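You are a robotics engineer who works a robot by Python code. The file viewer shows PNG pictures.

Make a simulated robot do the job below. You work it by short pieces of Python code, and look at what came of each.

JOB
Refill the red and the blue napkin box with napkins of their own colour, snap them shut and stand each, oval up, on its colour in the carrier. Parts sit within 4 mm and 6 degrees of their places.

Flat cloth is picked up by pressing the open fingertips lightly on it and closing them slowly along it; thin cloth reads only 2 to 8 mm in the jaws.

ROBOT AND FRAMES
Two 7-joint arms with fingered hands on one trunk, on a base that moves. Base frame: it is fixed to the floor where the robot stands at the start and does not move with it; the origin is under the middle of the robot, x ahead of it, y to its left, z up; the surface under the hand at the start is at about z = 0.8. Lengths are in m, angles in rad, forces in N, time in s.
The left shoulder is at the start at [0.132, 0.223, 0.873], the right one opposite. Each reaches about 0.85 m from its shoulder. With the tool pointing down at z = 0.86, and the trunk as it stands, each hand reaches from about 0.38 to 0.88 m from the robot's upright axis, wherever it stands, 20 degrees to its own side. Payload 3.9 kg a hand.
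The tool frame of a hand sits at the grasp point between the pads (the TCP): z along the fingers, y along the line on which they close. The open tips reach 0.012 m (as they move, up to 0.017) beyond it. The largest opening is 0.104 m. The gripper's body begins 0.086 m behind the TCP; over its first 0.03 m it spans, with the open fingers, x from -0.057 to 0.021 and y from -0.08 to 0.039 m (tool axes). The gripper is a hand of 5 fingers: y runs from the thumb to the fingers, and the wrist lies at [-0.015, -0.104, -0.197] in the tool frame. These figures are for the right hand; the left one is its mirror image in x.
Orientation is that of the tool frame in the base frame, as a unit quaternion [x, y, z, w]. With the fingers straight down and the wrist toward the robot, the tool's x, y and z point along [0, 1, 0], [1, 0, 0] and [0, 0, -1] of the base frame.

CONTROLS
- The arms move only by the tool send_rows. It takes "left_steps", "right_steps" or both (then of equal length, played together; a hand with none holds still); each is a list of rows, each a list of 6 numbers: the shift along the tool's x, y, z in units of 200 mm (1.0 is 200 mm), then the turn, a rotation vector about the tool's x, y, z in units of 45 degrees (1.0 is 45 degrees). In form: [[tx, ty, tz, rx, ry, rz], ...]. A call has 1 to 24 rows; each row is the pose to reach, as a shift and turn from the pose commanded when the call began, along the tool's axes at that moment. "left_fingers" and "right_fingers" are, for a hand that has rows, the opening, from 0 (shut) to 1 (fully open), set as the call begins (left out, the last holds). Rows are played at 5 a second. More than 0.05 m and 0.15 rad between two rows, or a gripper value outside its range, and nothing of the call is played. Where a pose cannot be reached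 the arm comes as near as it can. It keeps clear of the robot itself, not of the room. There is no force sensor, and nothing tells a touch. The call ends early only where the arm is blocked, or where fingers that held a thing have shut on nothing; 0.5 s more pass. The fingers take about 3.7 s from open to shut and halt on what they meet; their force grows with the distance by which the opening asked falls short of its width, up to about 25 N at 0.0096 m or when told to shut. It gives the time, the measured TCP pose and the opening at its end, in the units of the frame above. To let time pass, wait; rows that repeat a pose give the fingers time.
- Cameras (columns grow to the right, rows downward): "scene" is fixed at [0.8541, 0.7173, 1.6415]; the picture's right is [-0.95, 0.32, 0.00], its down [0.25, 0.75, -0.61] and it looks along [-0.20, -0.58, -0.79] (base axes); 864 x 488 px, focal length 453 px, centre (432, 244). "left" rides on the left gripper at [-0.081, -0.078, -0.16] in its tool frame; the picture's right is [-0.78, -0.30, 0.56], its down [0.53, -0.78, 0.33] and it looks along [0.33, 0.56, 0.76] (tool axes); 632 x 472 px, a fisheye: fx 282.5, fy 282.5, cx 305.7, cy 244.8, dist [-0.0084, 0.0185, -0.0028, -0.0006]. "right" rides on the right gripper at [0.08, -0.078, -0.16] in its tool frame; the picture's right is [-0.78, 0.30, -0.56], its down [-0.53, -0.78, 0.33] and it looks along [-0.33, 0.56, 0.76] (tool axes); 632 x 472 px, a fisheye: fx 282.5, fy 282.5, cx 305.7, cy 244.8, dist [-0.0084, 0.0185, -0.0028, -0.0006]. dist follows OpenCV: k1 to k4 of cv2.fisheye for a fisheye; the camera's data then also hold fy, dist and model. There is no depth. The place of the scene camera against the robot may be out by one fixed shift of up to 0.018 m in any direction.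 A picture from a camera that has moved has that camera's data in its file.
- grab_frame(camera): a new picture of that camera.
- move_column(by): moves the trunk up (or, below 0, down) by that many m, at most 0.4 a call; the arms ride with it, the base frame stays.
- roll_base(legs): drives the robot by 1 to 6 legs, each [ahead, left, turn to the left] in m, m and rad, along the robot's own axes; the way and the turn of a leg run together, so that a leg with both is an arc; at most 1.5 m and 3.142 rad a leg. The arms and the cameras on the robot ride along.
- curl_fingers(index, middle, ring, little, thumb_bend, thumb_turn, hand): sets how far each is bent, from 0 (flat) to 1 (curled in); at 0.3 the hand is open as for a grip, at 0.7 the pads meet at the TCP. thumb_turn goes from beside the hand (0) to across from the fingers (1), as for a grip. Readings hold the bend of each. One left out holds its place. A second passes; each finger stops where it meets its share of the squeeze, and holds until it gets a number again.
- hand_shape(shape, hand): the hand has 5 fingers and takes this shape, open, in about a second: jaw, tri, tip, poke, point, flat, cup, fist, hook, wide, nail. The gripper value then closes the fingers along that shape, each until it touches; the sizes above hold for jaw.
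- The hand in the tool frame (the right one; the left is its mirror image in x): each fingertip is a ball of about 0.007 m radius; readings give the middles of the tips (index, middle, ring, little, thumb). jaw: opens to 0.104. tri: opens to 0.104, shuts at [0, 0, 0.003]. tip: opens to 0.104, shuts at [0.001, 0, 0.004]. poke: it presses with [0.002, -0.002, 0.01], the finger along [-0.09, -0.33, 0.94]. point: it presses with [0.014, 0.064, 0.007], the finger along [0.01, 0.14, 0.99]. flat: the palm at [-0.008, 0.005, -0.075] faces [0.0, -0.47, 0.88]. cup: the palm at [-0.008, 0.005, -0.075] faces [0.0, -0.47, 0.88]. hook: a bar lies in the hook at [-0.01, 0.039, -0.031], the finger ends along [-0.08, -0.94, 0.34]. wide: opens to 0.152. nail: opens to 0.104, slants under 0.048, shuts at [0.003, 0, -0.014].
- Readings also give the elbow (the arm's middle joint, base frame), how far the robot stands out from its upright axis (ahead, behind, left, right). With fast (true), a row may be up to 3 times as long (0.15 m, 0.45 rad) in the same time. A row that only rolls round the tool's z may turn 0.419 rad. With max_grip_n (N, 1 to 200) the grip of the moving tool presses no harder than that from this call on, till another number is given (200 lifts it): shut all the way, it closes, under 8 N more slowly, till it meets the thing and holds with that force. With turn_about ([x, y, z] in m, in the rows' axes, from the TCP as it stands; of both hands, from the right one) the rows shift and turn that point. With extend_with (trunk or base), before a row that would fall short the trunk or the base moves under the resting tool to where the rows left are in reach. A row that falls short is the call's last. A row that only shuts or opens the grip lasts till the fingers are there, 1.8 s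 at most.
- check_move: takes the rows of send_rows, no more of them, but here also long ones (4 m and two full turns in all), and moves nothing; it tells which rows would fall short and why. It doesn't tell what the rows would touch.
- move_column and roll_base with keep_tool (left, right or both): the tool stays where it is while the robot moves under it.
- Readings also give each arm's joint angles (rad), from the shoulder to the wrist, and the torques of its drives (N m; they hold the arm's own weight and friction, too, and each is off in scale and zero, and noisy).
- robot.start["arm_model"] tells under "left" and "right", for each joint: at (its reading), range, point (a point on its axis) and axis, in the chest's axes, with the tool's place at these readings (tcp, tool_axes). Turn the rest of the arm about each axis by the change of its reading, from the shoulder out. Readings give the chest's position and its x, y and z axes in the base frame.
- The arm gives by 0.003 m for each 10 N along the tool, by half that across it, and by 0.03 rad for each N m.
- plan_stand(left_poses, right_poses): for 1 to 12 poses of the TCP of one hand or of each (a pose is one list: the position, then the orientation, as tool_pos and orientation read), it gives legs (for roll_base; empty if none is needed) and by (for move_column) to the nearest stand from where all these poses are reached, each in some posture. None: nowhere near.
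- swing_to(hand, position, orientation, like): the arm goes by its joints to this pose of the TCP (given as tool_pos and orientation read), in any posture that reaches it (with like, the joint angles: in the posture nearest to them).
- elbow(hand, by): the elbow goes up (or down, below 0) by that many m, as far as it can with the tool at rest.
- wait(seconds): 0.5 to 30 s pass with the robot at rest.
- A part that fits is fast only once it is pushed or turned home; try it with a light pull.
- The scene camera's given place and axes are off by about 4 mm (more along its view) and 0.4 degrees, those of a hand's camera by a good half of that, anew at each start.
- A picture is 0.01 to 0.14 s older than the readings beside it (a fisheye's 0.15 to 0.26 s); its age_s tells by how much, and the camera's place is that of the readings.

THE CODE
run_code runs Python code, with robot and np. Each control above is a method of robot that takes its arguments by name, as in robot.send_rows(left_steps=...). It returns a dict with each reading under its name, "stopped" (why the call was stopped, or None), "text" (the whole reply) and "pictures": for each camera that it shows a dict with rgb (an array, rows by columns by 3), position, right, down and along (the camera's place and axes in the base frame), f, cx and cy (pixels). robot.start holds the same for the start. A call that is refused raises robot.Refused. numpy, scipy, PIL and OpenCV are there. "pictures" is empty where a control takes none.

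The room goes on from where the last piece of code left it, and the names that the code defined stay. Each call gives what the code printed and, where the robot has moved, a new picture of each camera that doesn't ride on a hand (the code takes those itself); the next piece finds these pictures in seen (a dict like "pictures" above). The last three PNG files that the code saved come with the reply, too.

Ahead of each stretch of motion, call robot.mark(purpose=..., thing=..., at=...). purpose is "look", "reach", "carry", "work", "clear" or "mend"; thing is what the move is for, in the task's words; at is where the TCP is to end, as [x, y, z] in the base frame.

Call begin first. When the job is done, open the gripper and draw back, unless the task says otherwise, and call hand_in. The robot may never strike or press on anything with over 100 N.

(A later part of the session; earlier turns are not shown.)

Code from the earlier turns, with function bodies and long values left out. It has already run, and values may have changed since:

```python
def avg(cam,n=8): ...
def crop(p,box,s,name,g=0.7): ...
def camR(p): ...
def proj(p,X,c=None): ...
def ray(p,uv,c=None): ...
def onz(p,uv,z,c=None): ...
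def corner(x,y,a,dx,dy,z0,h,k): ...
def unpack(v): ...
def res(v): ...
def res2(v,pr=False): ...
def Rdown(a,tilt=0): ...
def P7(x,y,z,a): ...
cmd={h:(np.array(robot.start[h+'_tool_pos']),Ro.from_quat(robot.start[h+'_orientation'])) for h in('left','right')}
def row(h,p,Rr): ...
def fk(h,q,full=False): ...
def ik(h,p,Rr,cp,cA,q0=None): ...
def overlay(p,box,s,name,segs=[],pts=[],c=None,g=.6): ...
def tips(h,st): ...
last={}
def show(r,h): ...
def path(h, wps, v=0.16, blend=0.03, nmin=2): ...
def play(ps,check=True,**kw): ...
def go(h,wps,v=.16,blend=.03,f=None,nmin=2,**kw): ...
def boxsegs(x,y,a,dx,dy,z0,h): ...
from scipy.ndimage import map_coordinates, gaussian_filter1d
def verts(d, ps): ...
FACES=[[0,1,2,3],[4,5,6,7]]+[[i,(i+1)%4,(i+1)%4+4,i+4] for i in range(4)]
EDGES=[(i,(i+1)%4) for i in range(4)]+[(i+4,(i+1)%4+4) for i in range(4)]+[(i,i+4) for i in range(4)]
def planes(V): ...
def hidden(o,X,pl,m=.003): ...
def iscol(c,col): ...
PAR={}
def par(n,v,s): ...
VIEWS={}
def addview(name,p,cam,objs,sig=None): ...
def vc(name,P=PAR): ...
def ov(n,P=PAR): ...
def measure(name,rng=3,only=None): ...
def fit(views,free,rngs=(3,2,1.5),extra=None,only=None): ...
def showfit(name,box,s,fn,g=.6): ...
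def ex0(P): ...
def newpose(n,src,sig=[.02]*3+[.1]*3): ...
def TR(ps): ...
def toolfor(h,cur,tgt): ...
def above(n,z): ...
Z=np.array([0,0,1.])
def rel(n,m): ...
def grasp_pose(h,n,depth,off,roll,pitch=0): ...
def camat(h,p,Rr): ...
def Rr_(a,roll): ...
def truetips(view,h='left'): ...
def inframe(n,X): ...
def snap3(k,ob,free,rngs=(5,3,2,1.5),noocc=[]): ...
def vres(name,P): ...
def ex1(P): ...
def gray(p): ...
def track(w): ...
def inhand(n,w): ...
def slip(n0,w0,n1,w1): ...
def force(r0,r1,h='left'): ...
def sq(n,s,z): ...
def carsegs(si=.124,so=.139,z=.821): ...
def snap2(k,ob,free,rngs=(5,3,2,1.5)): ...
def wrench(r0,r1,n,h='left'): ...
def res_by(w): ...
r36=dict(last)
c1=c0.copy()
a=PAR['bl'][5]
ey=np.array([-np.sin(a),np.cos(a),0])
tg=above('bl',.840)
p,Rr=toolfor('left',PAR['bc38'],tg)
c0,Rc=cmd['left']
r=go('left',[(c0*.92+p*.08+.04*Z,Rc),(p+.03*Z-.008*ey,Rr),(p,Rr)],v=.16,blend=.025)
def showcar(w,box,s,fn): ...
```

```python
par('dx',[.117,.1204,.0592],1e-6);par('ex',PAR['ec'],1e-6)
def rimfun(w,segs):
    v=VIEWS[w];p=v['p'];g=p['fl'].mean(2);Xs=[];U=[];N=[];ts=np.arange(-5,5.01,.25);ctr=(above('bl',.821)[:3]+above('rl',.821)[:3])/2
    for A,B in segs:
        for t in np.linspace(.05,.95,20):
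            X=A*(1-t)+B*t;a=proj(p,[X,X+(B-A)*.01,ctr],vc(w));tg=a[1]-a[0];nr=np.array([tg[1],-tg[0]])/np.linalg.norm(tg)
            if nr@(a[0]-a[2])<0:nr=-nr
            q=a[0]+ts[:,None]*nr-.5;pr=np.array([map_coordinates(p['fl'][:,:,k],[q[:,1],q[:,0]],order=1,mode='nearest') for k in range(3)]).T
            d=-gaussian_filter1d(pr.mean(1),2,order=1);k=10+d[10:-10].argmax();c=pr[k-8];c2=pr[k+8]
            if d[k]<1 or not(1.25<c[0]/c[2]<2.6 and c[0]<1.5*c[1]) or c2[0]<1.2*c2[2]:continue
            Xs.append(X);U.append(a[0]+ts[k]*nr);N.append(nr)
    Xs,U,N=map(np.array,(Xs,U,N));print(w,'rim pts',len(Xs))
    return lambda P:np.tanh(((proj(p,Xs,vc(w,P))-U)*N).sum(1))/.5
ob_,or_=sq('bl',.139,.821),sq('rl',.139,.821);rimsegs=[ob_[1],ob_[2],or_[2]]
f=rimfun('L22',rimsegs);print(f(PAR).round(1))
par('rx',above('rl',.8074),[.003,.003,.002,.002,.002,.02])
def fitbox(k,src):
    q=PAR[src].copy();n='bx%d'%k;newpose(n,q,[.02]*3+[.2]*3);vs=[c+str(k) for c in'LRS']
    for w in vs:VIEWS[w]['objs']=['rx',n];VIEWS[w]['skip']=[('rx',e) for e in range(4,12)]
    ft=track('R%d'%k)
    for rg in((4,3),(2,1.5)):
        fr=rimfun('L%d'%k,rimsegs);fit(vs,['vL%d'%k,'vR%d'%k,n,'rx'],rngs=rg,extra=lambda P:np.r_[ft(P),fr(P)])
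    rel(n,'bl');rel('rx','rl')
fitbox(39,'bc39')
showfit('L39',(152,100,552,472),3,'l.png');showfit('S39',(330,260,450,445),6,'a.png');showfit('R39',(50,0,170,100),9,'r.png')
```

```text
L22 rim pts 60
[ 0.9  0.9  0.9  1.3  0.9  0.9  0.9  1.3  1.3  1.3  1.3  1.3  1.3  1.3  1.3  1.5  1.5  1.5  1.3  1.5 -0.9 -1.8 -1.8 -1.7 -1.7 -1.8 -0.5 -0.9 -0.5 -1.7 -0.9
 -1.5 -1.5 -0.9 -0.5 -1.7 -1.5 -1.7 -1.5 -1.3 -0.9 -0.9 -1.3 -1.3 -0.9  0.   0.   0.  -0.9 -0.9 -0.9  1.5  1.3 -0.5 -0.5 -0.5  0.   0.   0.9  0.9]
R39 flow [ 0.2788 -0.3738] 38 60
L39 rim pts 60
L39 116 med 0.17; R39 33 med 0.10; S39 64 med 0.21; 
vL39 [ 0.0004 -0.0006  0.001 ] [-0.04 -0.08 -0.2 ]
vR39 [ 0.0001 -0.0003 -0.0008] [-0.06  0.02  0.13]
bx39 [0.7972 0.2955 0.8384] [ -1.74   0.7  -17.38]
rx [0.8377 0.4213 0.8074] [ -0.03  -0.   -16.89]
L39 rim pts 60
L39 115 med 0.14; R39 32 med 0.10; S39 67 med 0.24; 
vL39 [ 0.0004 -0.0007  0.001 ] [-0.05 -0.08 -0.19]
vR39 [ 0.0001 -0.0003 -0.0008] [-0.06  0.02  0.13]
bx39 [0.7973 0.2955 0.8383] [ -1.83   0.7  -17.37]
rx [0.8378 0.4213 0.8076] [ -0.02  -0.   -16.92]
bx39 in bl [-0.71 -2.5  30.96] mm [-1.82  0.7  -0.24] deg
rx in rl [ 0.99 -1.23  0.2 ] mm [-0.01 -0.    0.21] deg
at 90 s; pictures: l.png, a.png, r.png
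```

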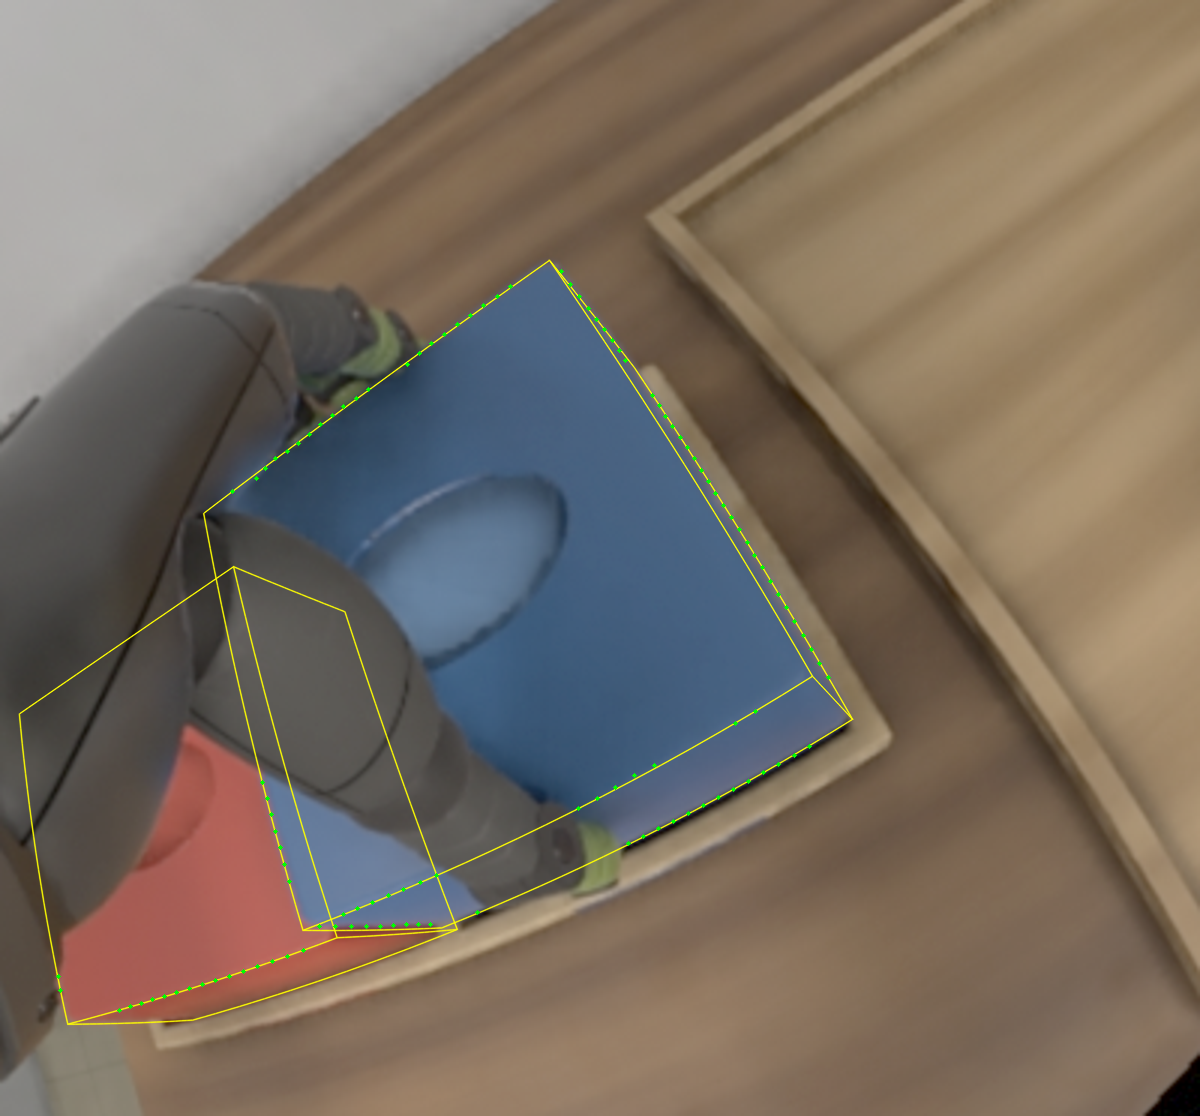

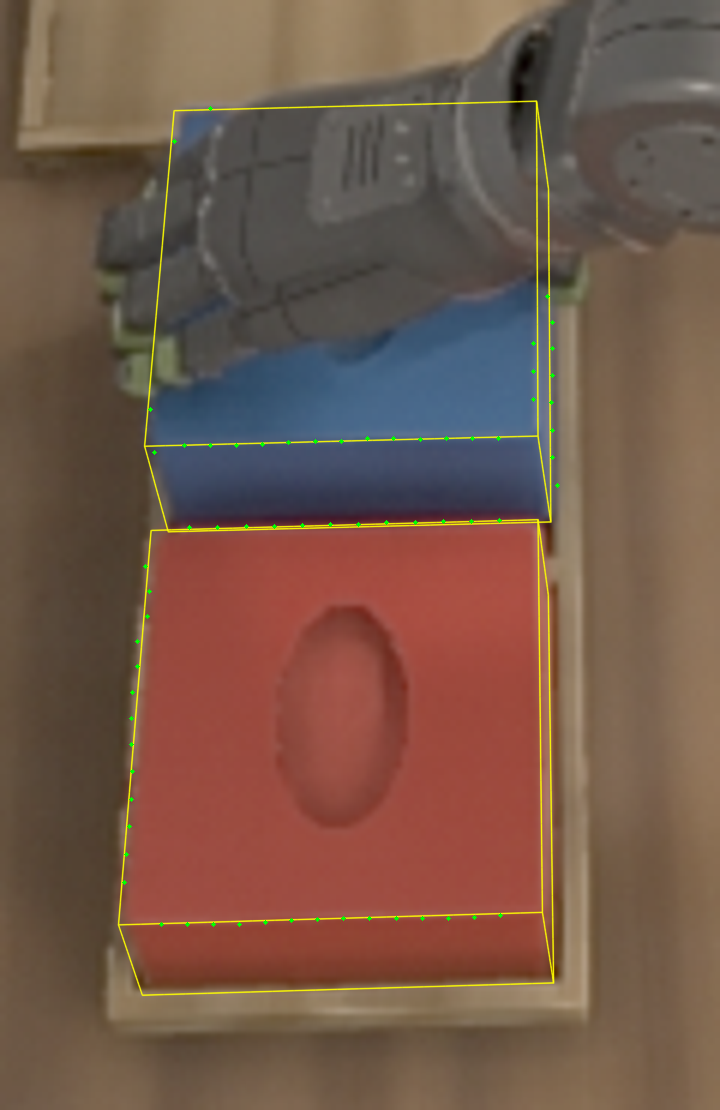

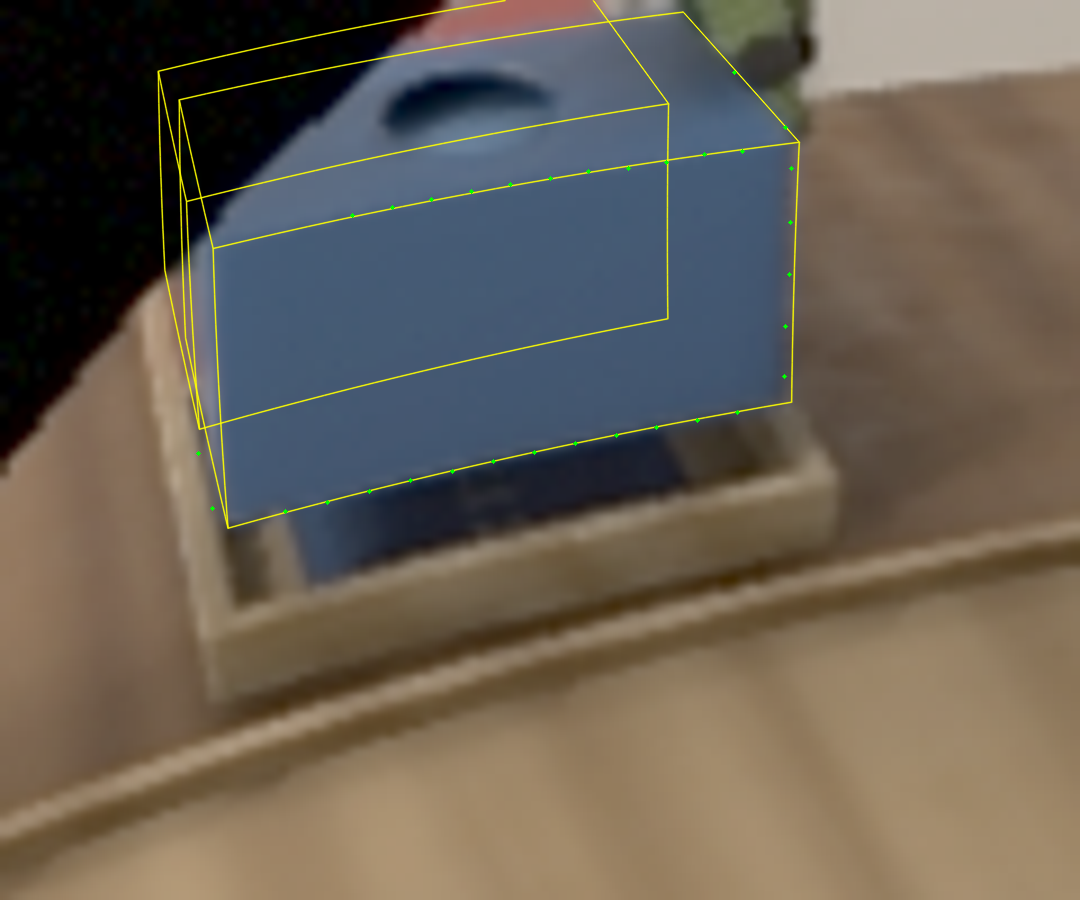

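```python
cur=PAR['bx39'].copy();cur[:2]=(cur[:2]*.5+PAR['bc39'][:2]*.5)
tg=above('bl',.8165);p,Rr=toolfor('left',cur,tg);r39=dict(last)
r=play({'left':[(p+d*Z,Rr) for d in(.019,.013,.008,.003,0)]});print(force(r39,r))
newpose('bc40',tg,[.02]*3+[.2]*3)
snap3(40,['rc24','bc40'],['bc40'],(6,4,3));fitbox(40,'bc40')
showcar('L40',(152,100,552,472),3,'l.png');crop(VIEWS['R40']['p'],(50,0,170,100),9,'r.png',.55)
```

```text
left stop None t 91.6 pos [0.7971, 0.2935, 0.8606] cmd [0.7992 0.295  0.8603] yaw -21.66 roterr [ 0.14 -0.08  0.02] w 0.1162
  q [2.29, 0.935, -1.407, 1.443, 1.653, -1.264, 0.194] tau [14.16, -2.45, 6.63, -0.18, 0.22, 0.89, 0.02] chest [0.2176, 0.0193, 0.8913]
  tips [[-0.0045, 0.0653, -0.0008], [0.0117, 0.0625, 0.001], [0.0287, 0.0616, -0.0009], [0.043, 0.0587, -0.0206], [-0.0032, -0.0647, -0.0018]] bend [0.27, 0.28, 0.28, 0.28, 0.16, 0.96]
[0.4 0.6 1.5]
L40 133 med 0.27; R40 41 med 0.14; S40 88 med 0.13; 
vL40 [-0.0001  0.0001  0.0013] [ 0.13 -0.08 -0.03]
vR40 [-0.0001 -0.0007 -0.    ] [ 0.02 -0.    0.04]
bc40 [0.7994 0.297  0.8201] [ -0.76  -0.11 -17.86]
R40 flow [ 0.2924 -0.3174] 35 60
L40 rim pts 60
L40 109 med 0.20; R40 41 med 0.23; S40 59 med 0.28; 
vL40 [-0.0003 -0.0014  0.0009] [-0.   -0.06 -0.24]
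vR40 [ 0.0003 -0.0006 -0.0009] [-0.1   0.01  0.1 ]
bx40 [0.7996 0.2962 0.819 ] [ -1.02  -0.05 -17.66]
rx [0.8379 0.4214 0.8079] [ -0.02   0.01 -16.86]
L40 rim pts 60
L40 104 med 0.10; R40 41 med 0.23; S40 61 med 0.23; 
vL40 [-0.0003 -0.0015  0.0008] [-0.02 -0.07 -0.22]
vR40 [ 0.0003 -0.0006 -0.0009] [-0.1   0.01  0.1 ]
bx40 [0.7999 0.2963 0.8189] [ -0.99  -0.18 -17.5 ]
rx [0.8379 0.4217 0.8086] [ -0.02   0.   -16.96]
bx40 in bl [ 1.46 -0.95 11.49] mm [-0.98 -0.18 -0.37] deg
rx in rl [ 0.98 -0.8   1.24] mm [-0.01  0.    0.17] deg
at 92 s; pictures: scene, l.png, r.png
```

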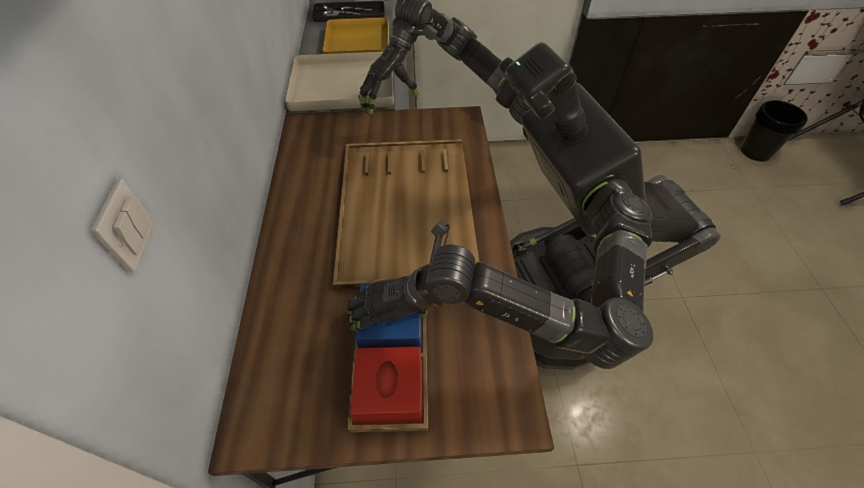

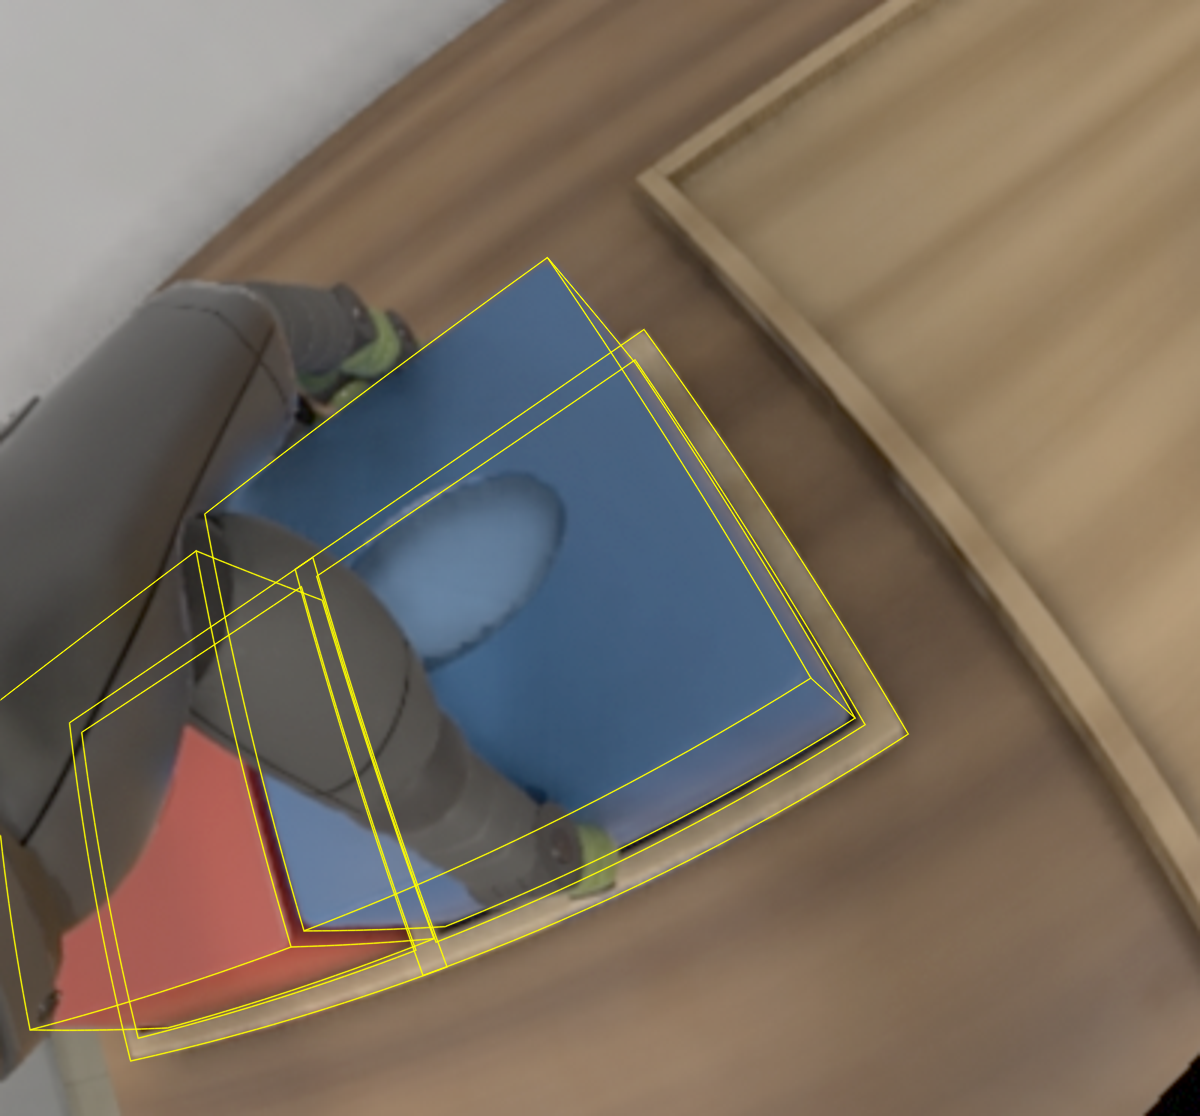

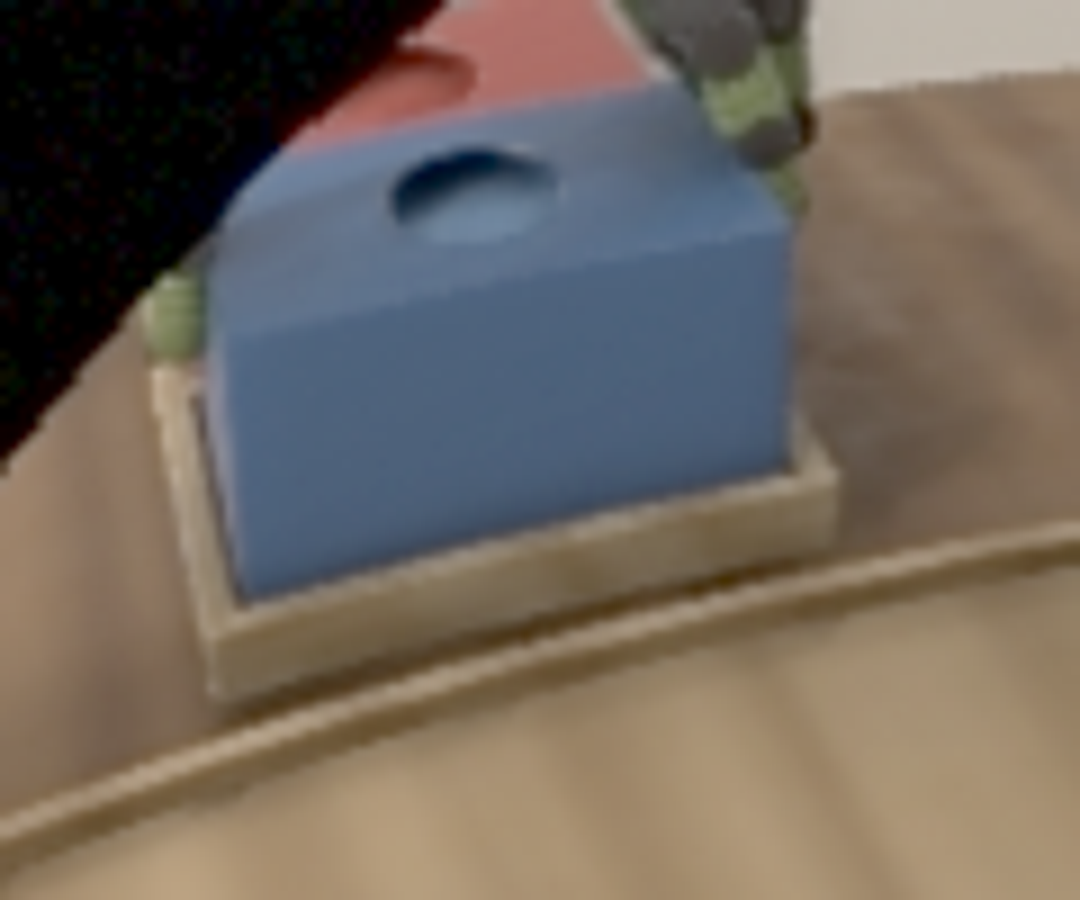

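```python
cur=PAR['bx40'].copy();cur[:2]=(cur[:2]*.7+PAR['bc40'][:2]*.3);cur[2]=.818
tg=above('bl',.8074);p,Rr=toolfor('left',cur,tg)
r=play({'left':[(p+d*Z,Rr) for d in(.0095,.006,.0025,0)]});print(force(r39,r))
newpose('bc41',tg,[.02]*3+[.2]*3)
snap3(41,['rc24','bc41'],[],(2,))
def fitbox2(k,src):
    n='bx%d'%k;newpose(n,PAR[src].copy(),[.02]*3+[.2]*3);vs=[c+str(k) for c in'LRS']
    for w in vs:VIEWS[w]['objs']=['rx',n];VIEWS[w]['skip']=[(m,e) for e in range(4,8) for m in('rx',n)]
    ft=track('R%d'%k)
    for rg in((5,4,3),(2,1.5)):
        fr=rimfun('L%d'%k,rimsegs);fit(vs,['vL%d'%k,'vR%d'%k,n,'rx'],rngs=rg,extra=lambda P:np.r_[ft(P),fr(P)])
    rel(n,'bl');rel('rx','rl')
fitbox2(41,'bc41')
showcar('L41',(152,100,552,472),3,'l.png');crop(VIEWS['R41']['p'],(50,0,170,100),9,'r.png',.55)
```

```text
left stop None t 92.9 pos [0.7982, 0.295, 0.8509] cmd [0.7982 0.2954 0.8497] yaw -21.28 roterr [-0.03  0.06  0.06] w 0.1142
  q [2.276, 0.944, -1.414, 1.471, 1.627, -1.251, 0.211] tau [12.84, -1.65, 6.05, -0.74, 0.05, 0.52, -0.15] chest [0.2175, 0.019, 0.8914]
  tips [[-0.0061, 0.065, -0.0015], [0.0103, 0.063, 0.0024], [0.0287, 0.0616, -0.0009], [0.0437, 0.0591, -0.0217], [-0.0016, -0.0656, -0.0018]] bend [0.27, 0.28, 0.29, 0.29, 0.15, 0.96]
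[ 0.7 -1.   3. ]
L41 112 med 0.29; R41 27 med 0.14; S41 92 med 0.17; 
vL41 [0.0007 0.001  0.0015] [ 0.02 -0.04  0.  ]
vR41 [0.0003 0.0002 0.0005] [-0.05  0.06  0.01]
R41 flow [ 0.3261 -0.3289] 38 60
L41 rim pts 59
L41 92 med 0.08; R41 29 med 0.25; S41 58 med 0.24; 
vL41 [ 0.0002 -0.0006  0.0009] [-0.08 -0.11 -0.23]
vR41 [ 0.0002 -0.0005 -0.001 ] [-0.06  0.    0.11]
bx41 [0.7982 0.2964 0.808 ] [ -0.47   0.43 -17.57]
rx [0.8378 0.4212 0.8076] [ -0.02   0.   -16.82]
L41 rim pts 60
L41 93 med 0.07; R41 29 med 0.25; S41 58 med 0.25; 
vL41 [ 0.0002 -0.0007  0.001 ] [-0.09 -0.11 -0.25]
vR41 [ 0.0002 -0.0004 -0.001 ] [-0.05 -0.    0.11]
bx41 [0.7982 0.2964 0.808 ] [ -0.49   0.4  -17.56]
rx [0.8379 0.4212 0.8077] [ -0.01   0.   -16.76]
bx41 in bl [-0.14 -1.28  0.64] mm [-0.48  0.4  -0.43] deg
rx in rl [ 1.07 -1.28  0.31] mm [-0.01 -0.    0.37] deg
at 93 s; pictures: scene, l.png, r.png
```

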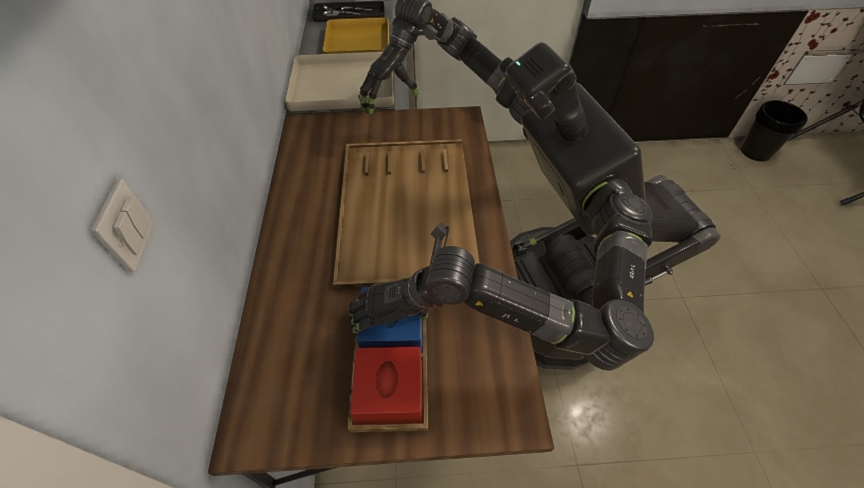

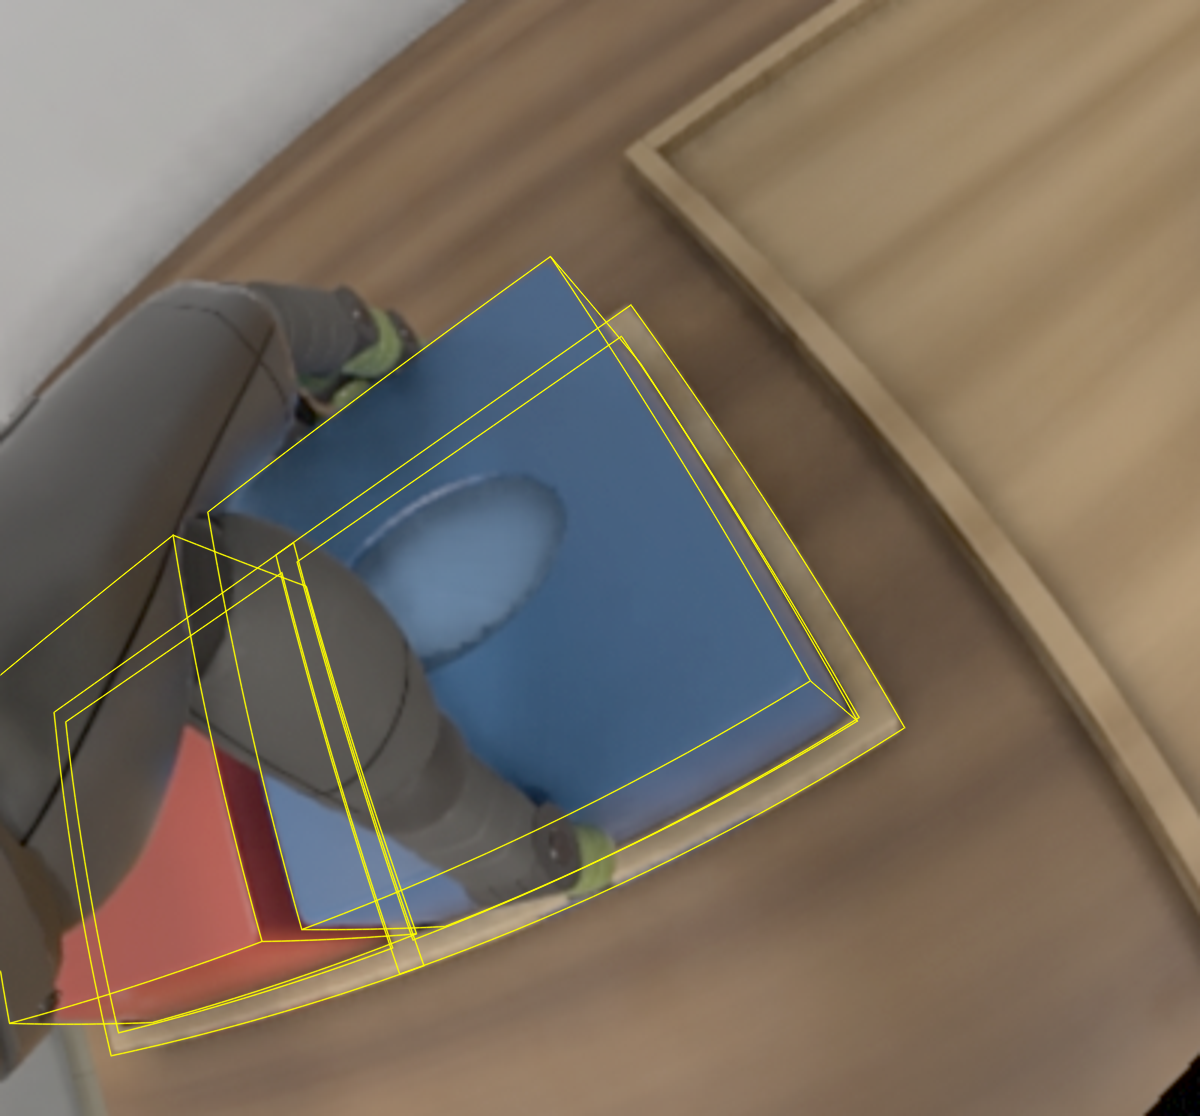

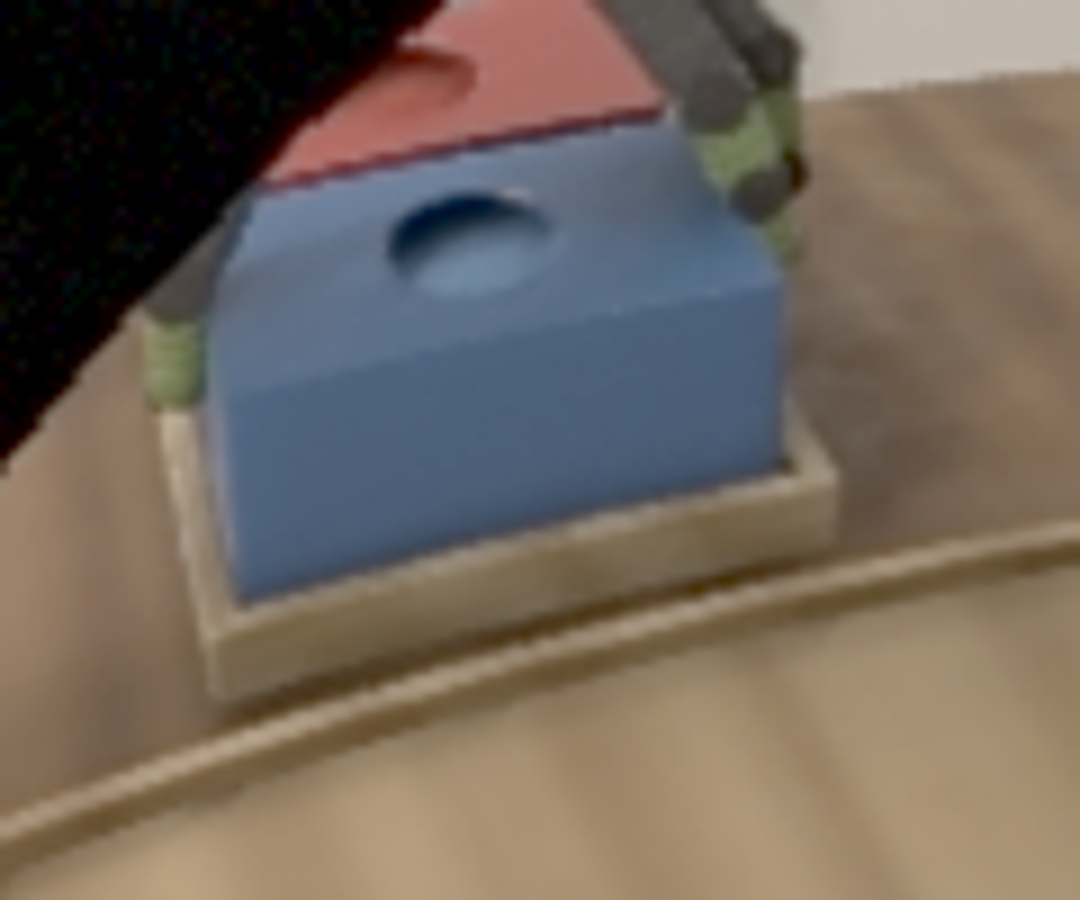

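```python
c0,Rc=cmd['left'];end=np.array([.61,.33,.98])
robot.mark(purpose='clear',thing='blue napkin box',at=[float(x) for x in end])
r=play({'left':[(c0,Rc)]*2},left_fingers=.97)
r=go('left',[(c0+.085*Z,Rc),(end,Rc)],v=.16,blend=.03)
PAR['bx41'][3:5]=0;newpose('bx42',PAR['bx41']);newpose('rx42',PAR['rx'])
snap3(42,['rx42','bx42'],[],(2,))
for c in'LRS':VIEWS[c+'42']['skip']=[(m,e) for e in range(4,8) for m in('rx42','bx42')]
ft=track('R42');fit(['L42','R42','S42'],['vL42','vR42','bx42','rx42'],rngs=(4,3,2,1.5),extra=ft);rel('bx42','bl');rel('rx42','rl')
crop(VIEWS['L42']['p'],(200,100,500,360),4,'l.png');crop(VIEWS['S42']['p'],(330,270,450,445),6,'a.png');crop(VIEWS['R42']['p'],(50,0,170,100),9,'r.png')
```

```text
left stop None t 94.5 pos [0.7956, 0.2943, 0.8507] cmd [0.7982 0.2954 0.8497] yaw -21.45 roterr [ 0.25  0.25 -0.1 ] w 0.1482
  q [2.274, 0.944, -1.415, 1.473, 1.625, -1.253, 0.211] tau [14.59, -2.43, 6.44, -0.94, -0.08, 0.78, -0.04] chest [0.2175, 0.019, 0.8913]
  tips [[-0.0056, 0.0804, -0.012], [0.0095, 0.0812, -0.0129], [0.0269, 0.081, -0.0142], [0.0449, 0.0766, -0.0362], [-0.0005, -0.0815, -0.0138]] bend [0.16, 0.17, 0.15, 0.02, 0.0, 1.0]
left stop None t 97.1 pos [0.6086, 0.3281, 0.9797] cmd [0.61 0.33 0.98] yaw -21.29 roterr [0.22 0.1  0.06] w 0.148
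  q [2.621, 1.208, -1.251, 1.792, 1.861, -1.679, 0.384] tau [8.67, -6.22, 4.53, -2.52, -0.12, 0.69, 0.0] chest [0.2184, 0.0206, 0.8899]
  tips [[-0.0063, 0.0802, -0.0124], [0.0095, 0.0812, -0.0129], [0.0269, 0.081, -0.0142], [0.0449, 0.0766, -0.0362], [0.0004, -0.0809, -0.013]] bend [0.16, 0.17, 0.15, 0.02, 0.0, 1.0]
L42 47 med 0.23; R42 32 med 0.13; S42 112 med 0.29; 
vL42 [ 0.0001 -0.0019  0.0005] [ 0.12 -0.01 -0.04]
vR42 [ 0.0003 -0.0004 -0.0001] [0.01 0.02 0.04]
R42 flow [ 0.577  -0.3372] 31 60
L42 48 med 0.10; R42 26 med 0.12; S42 79 med 0.11; 
vL42 [-0.0004 -0.0015  0.0005] [ 0.09 -0.03 -0.01]
vR42 [ 0.0004 -0.0004 -0.0009] [-0.07 -0.07  0.07]
bx42 [0.798  0.2974 0.808 ] [  0.05  -0.39 -17.75]
rx42 [0.8367 0.4194 0.8056] [ -1.45   0.15 -17.17]
bx42 in bl [-0.64 -0.4   0.62] mm [ 0.06 -0.38 -0.62] deg
rx42 in rl [ 0.5  -3.35 -1.77] mm [-1.44  0.15 -0.04] deg
at 97 s; pictures: scene, l.png, a.png, r.png
```

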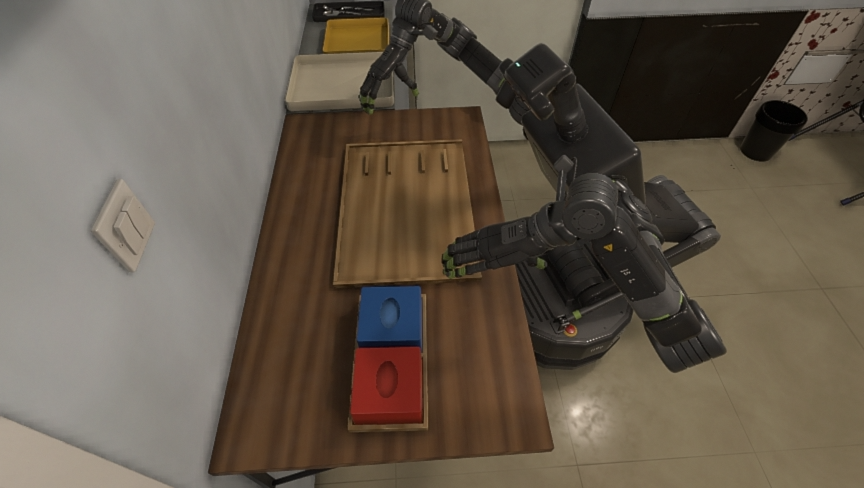

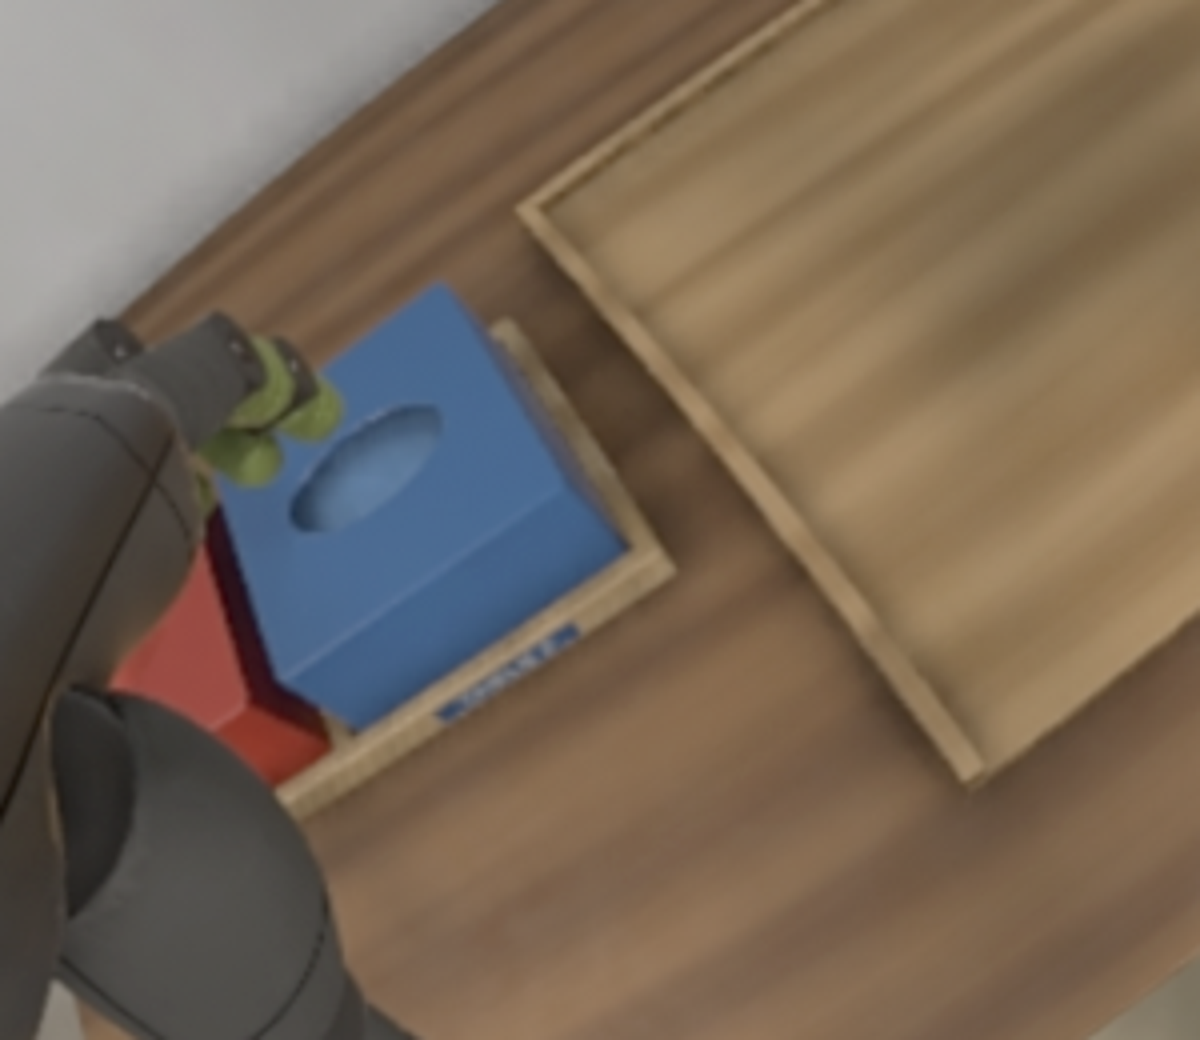

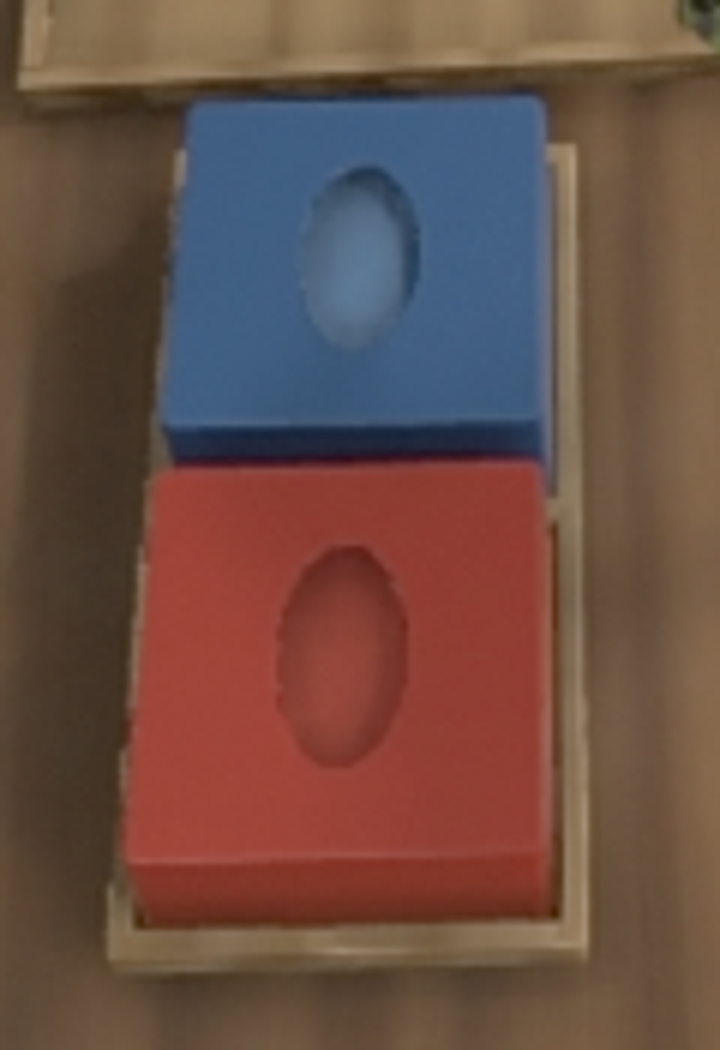

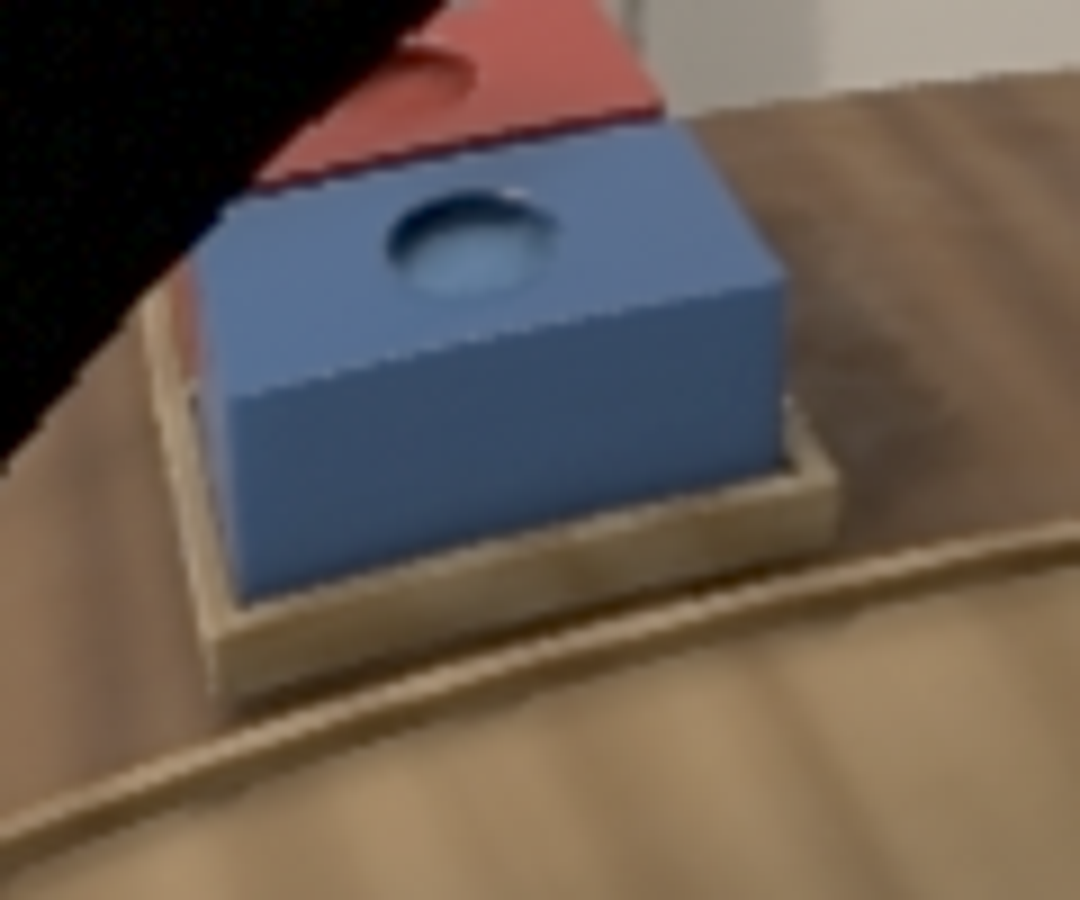

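Request:
hand_in()

```text
Handed in.
```

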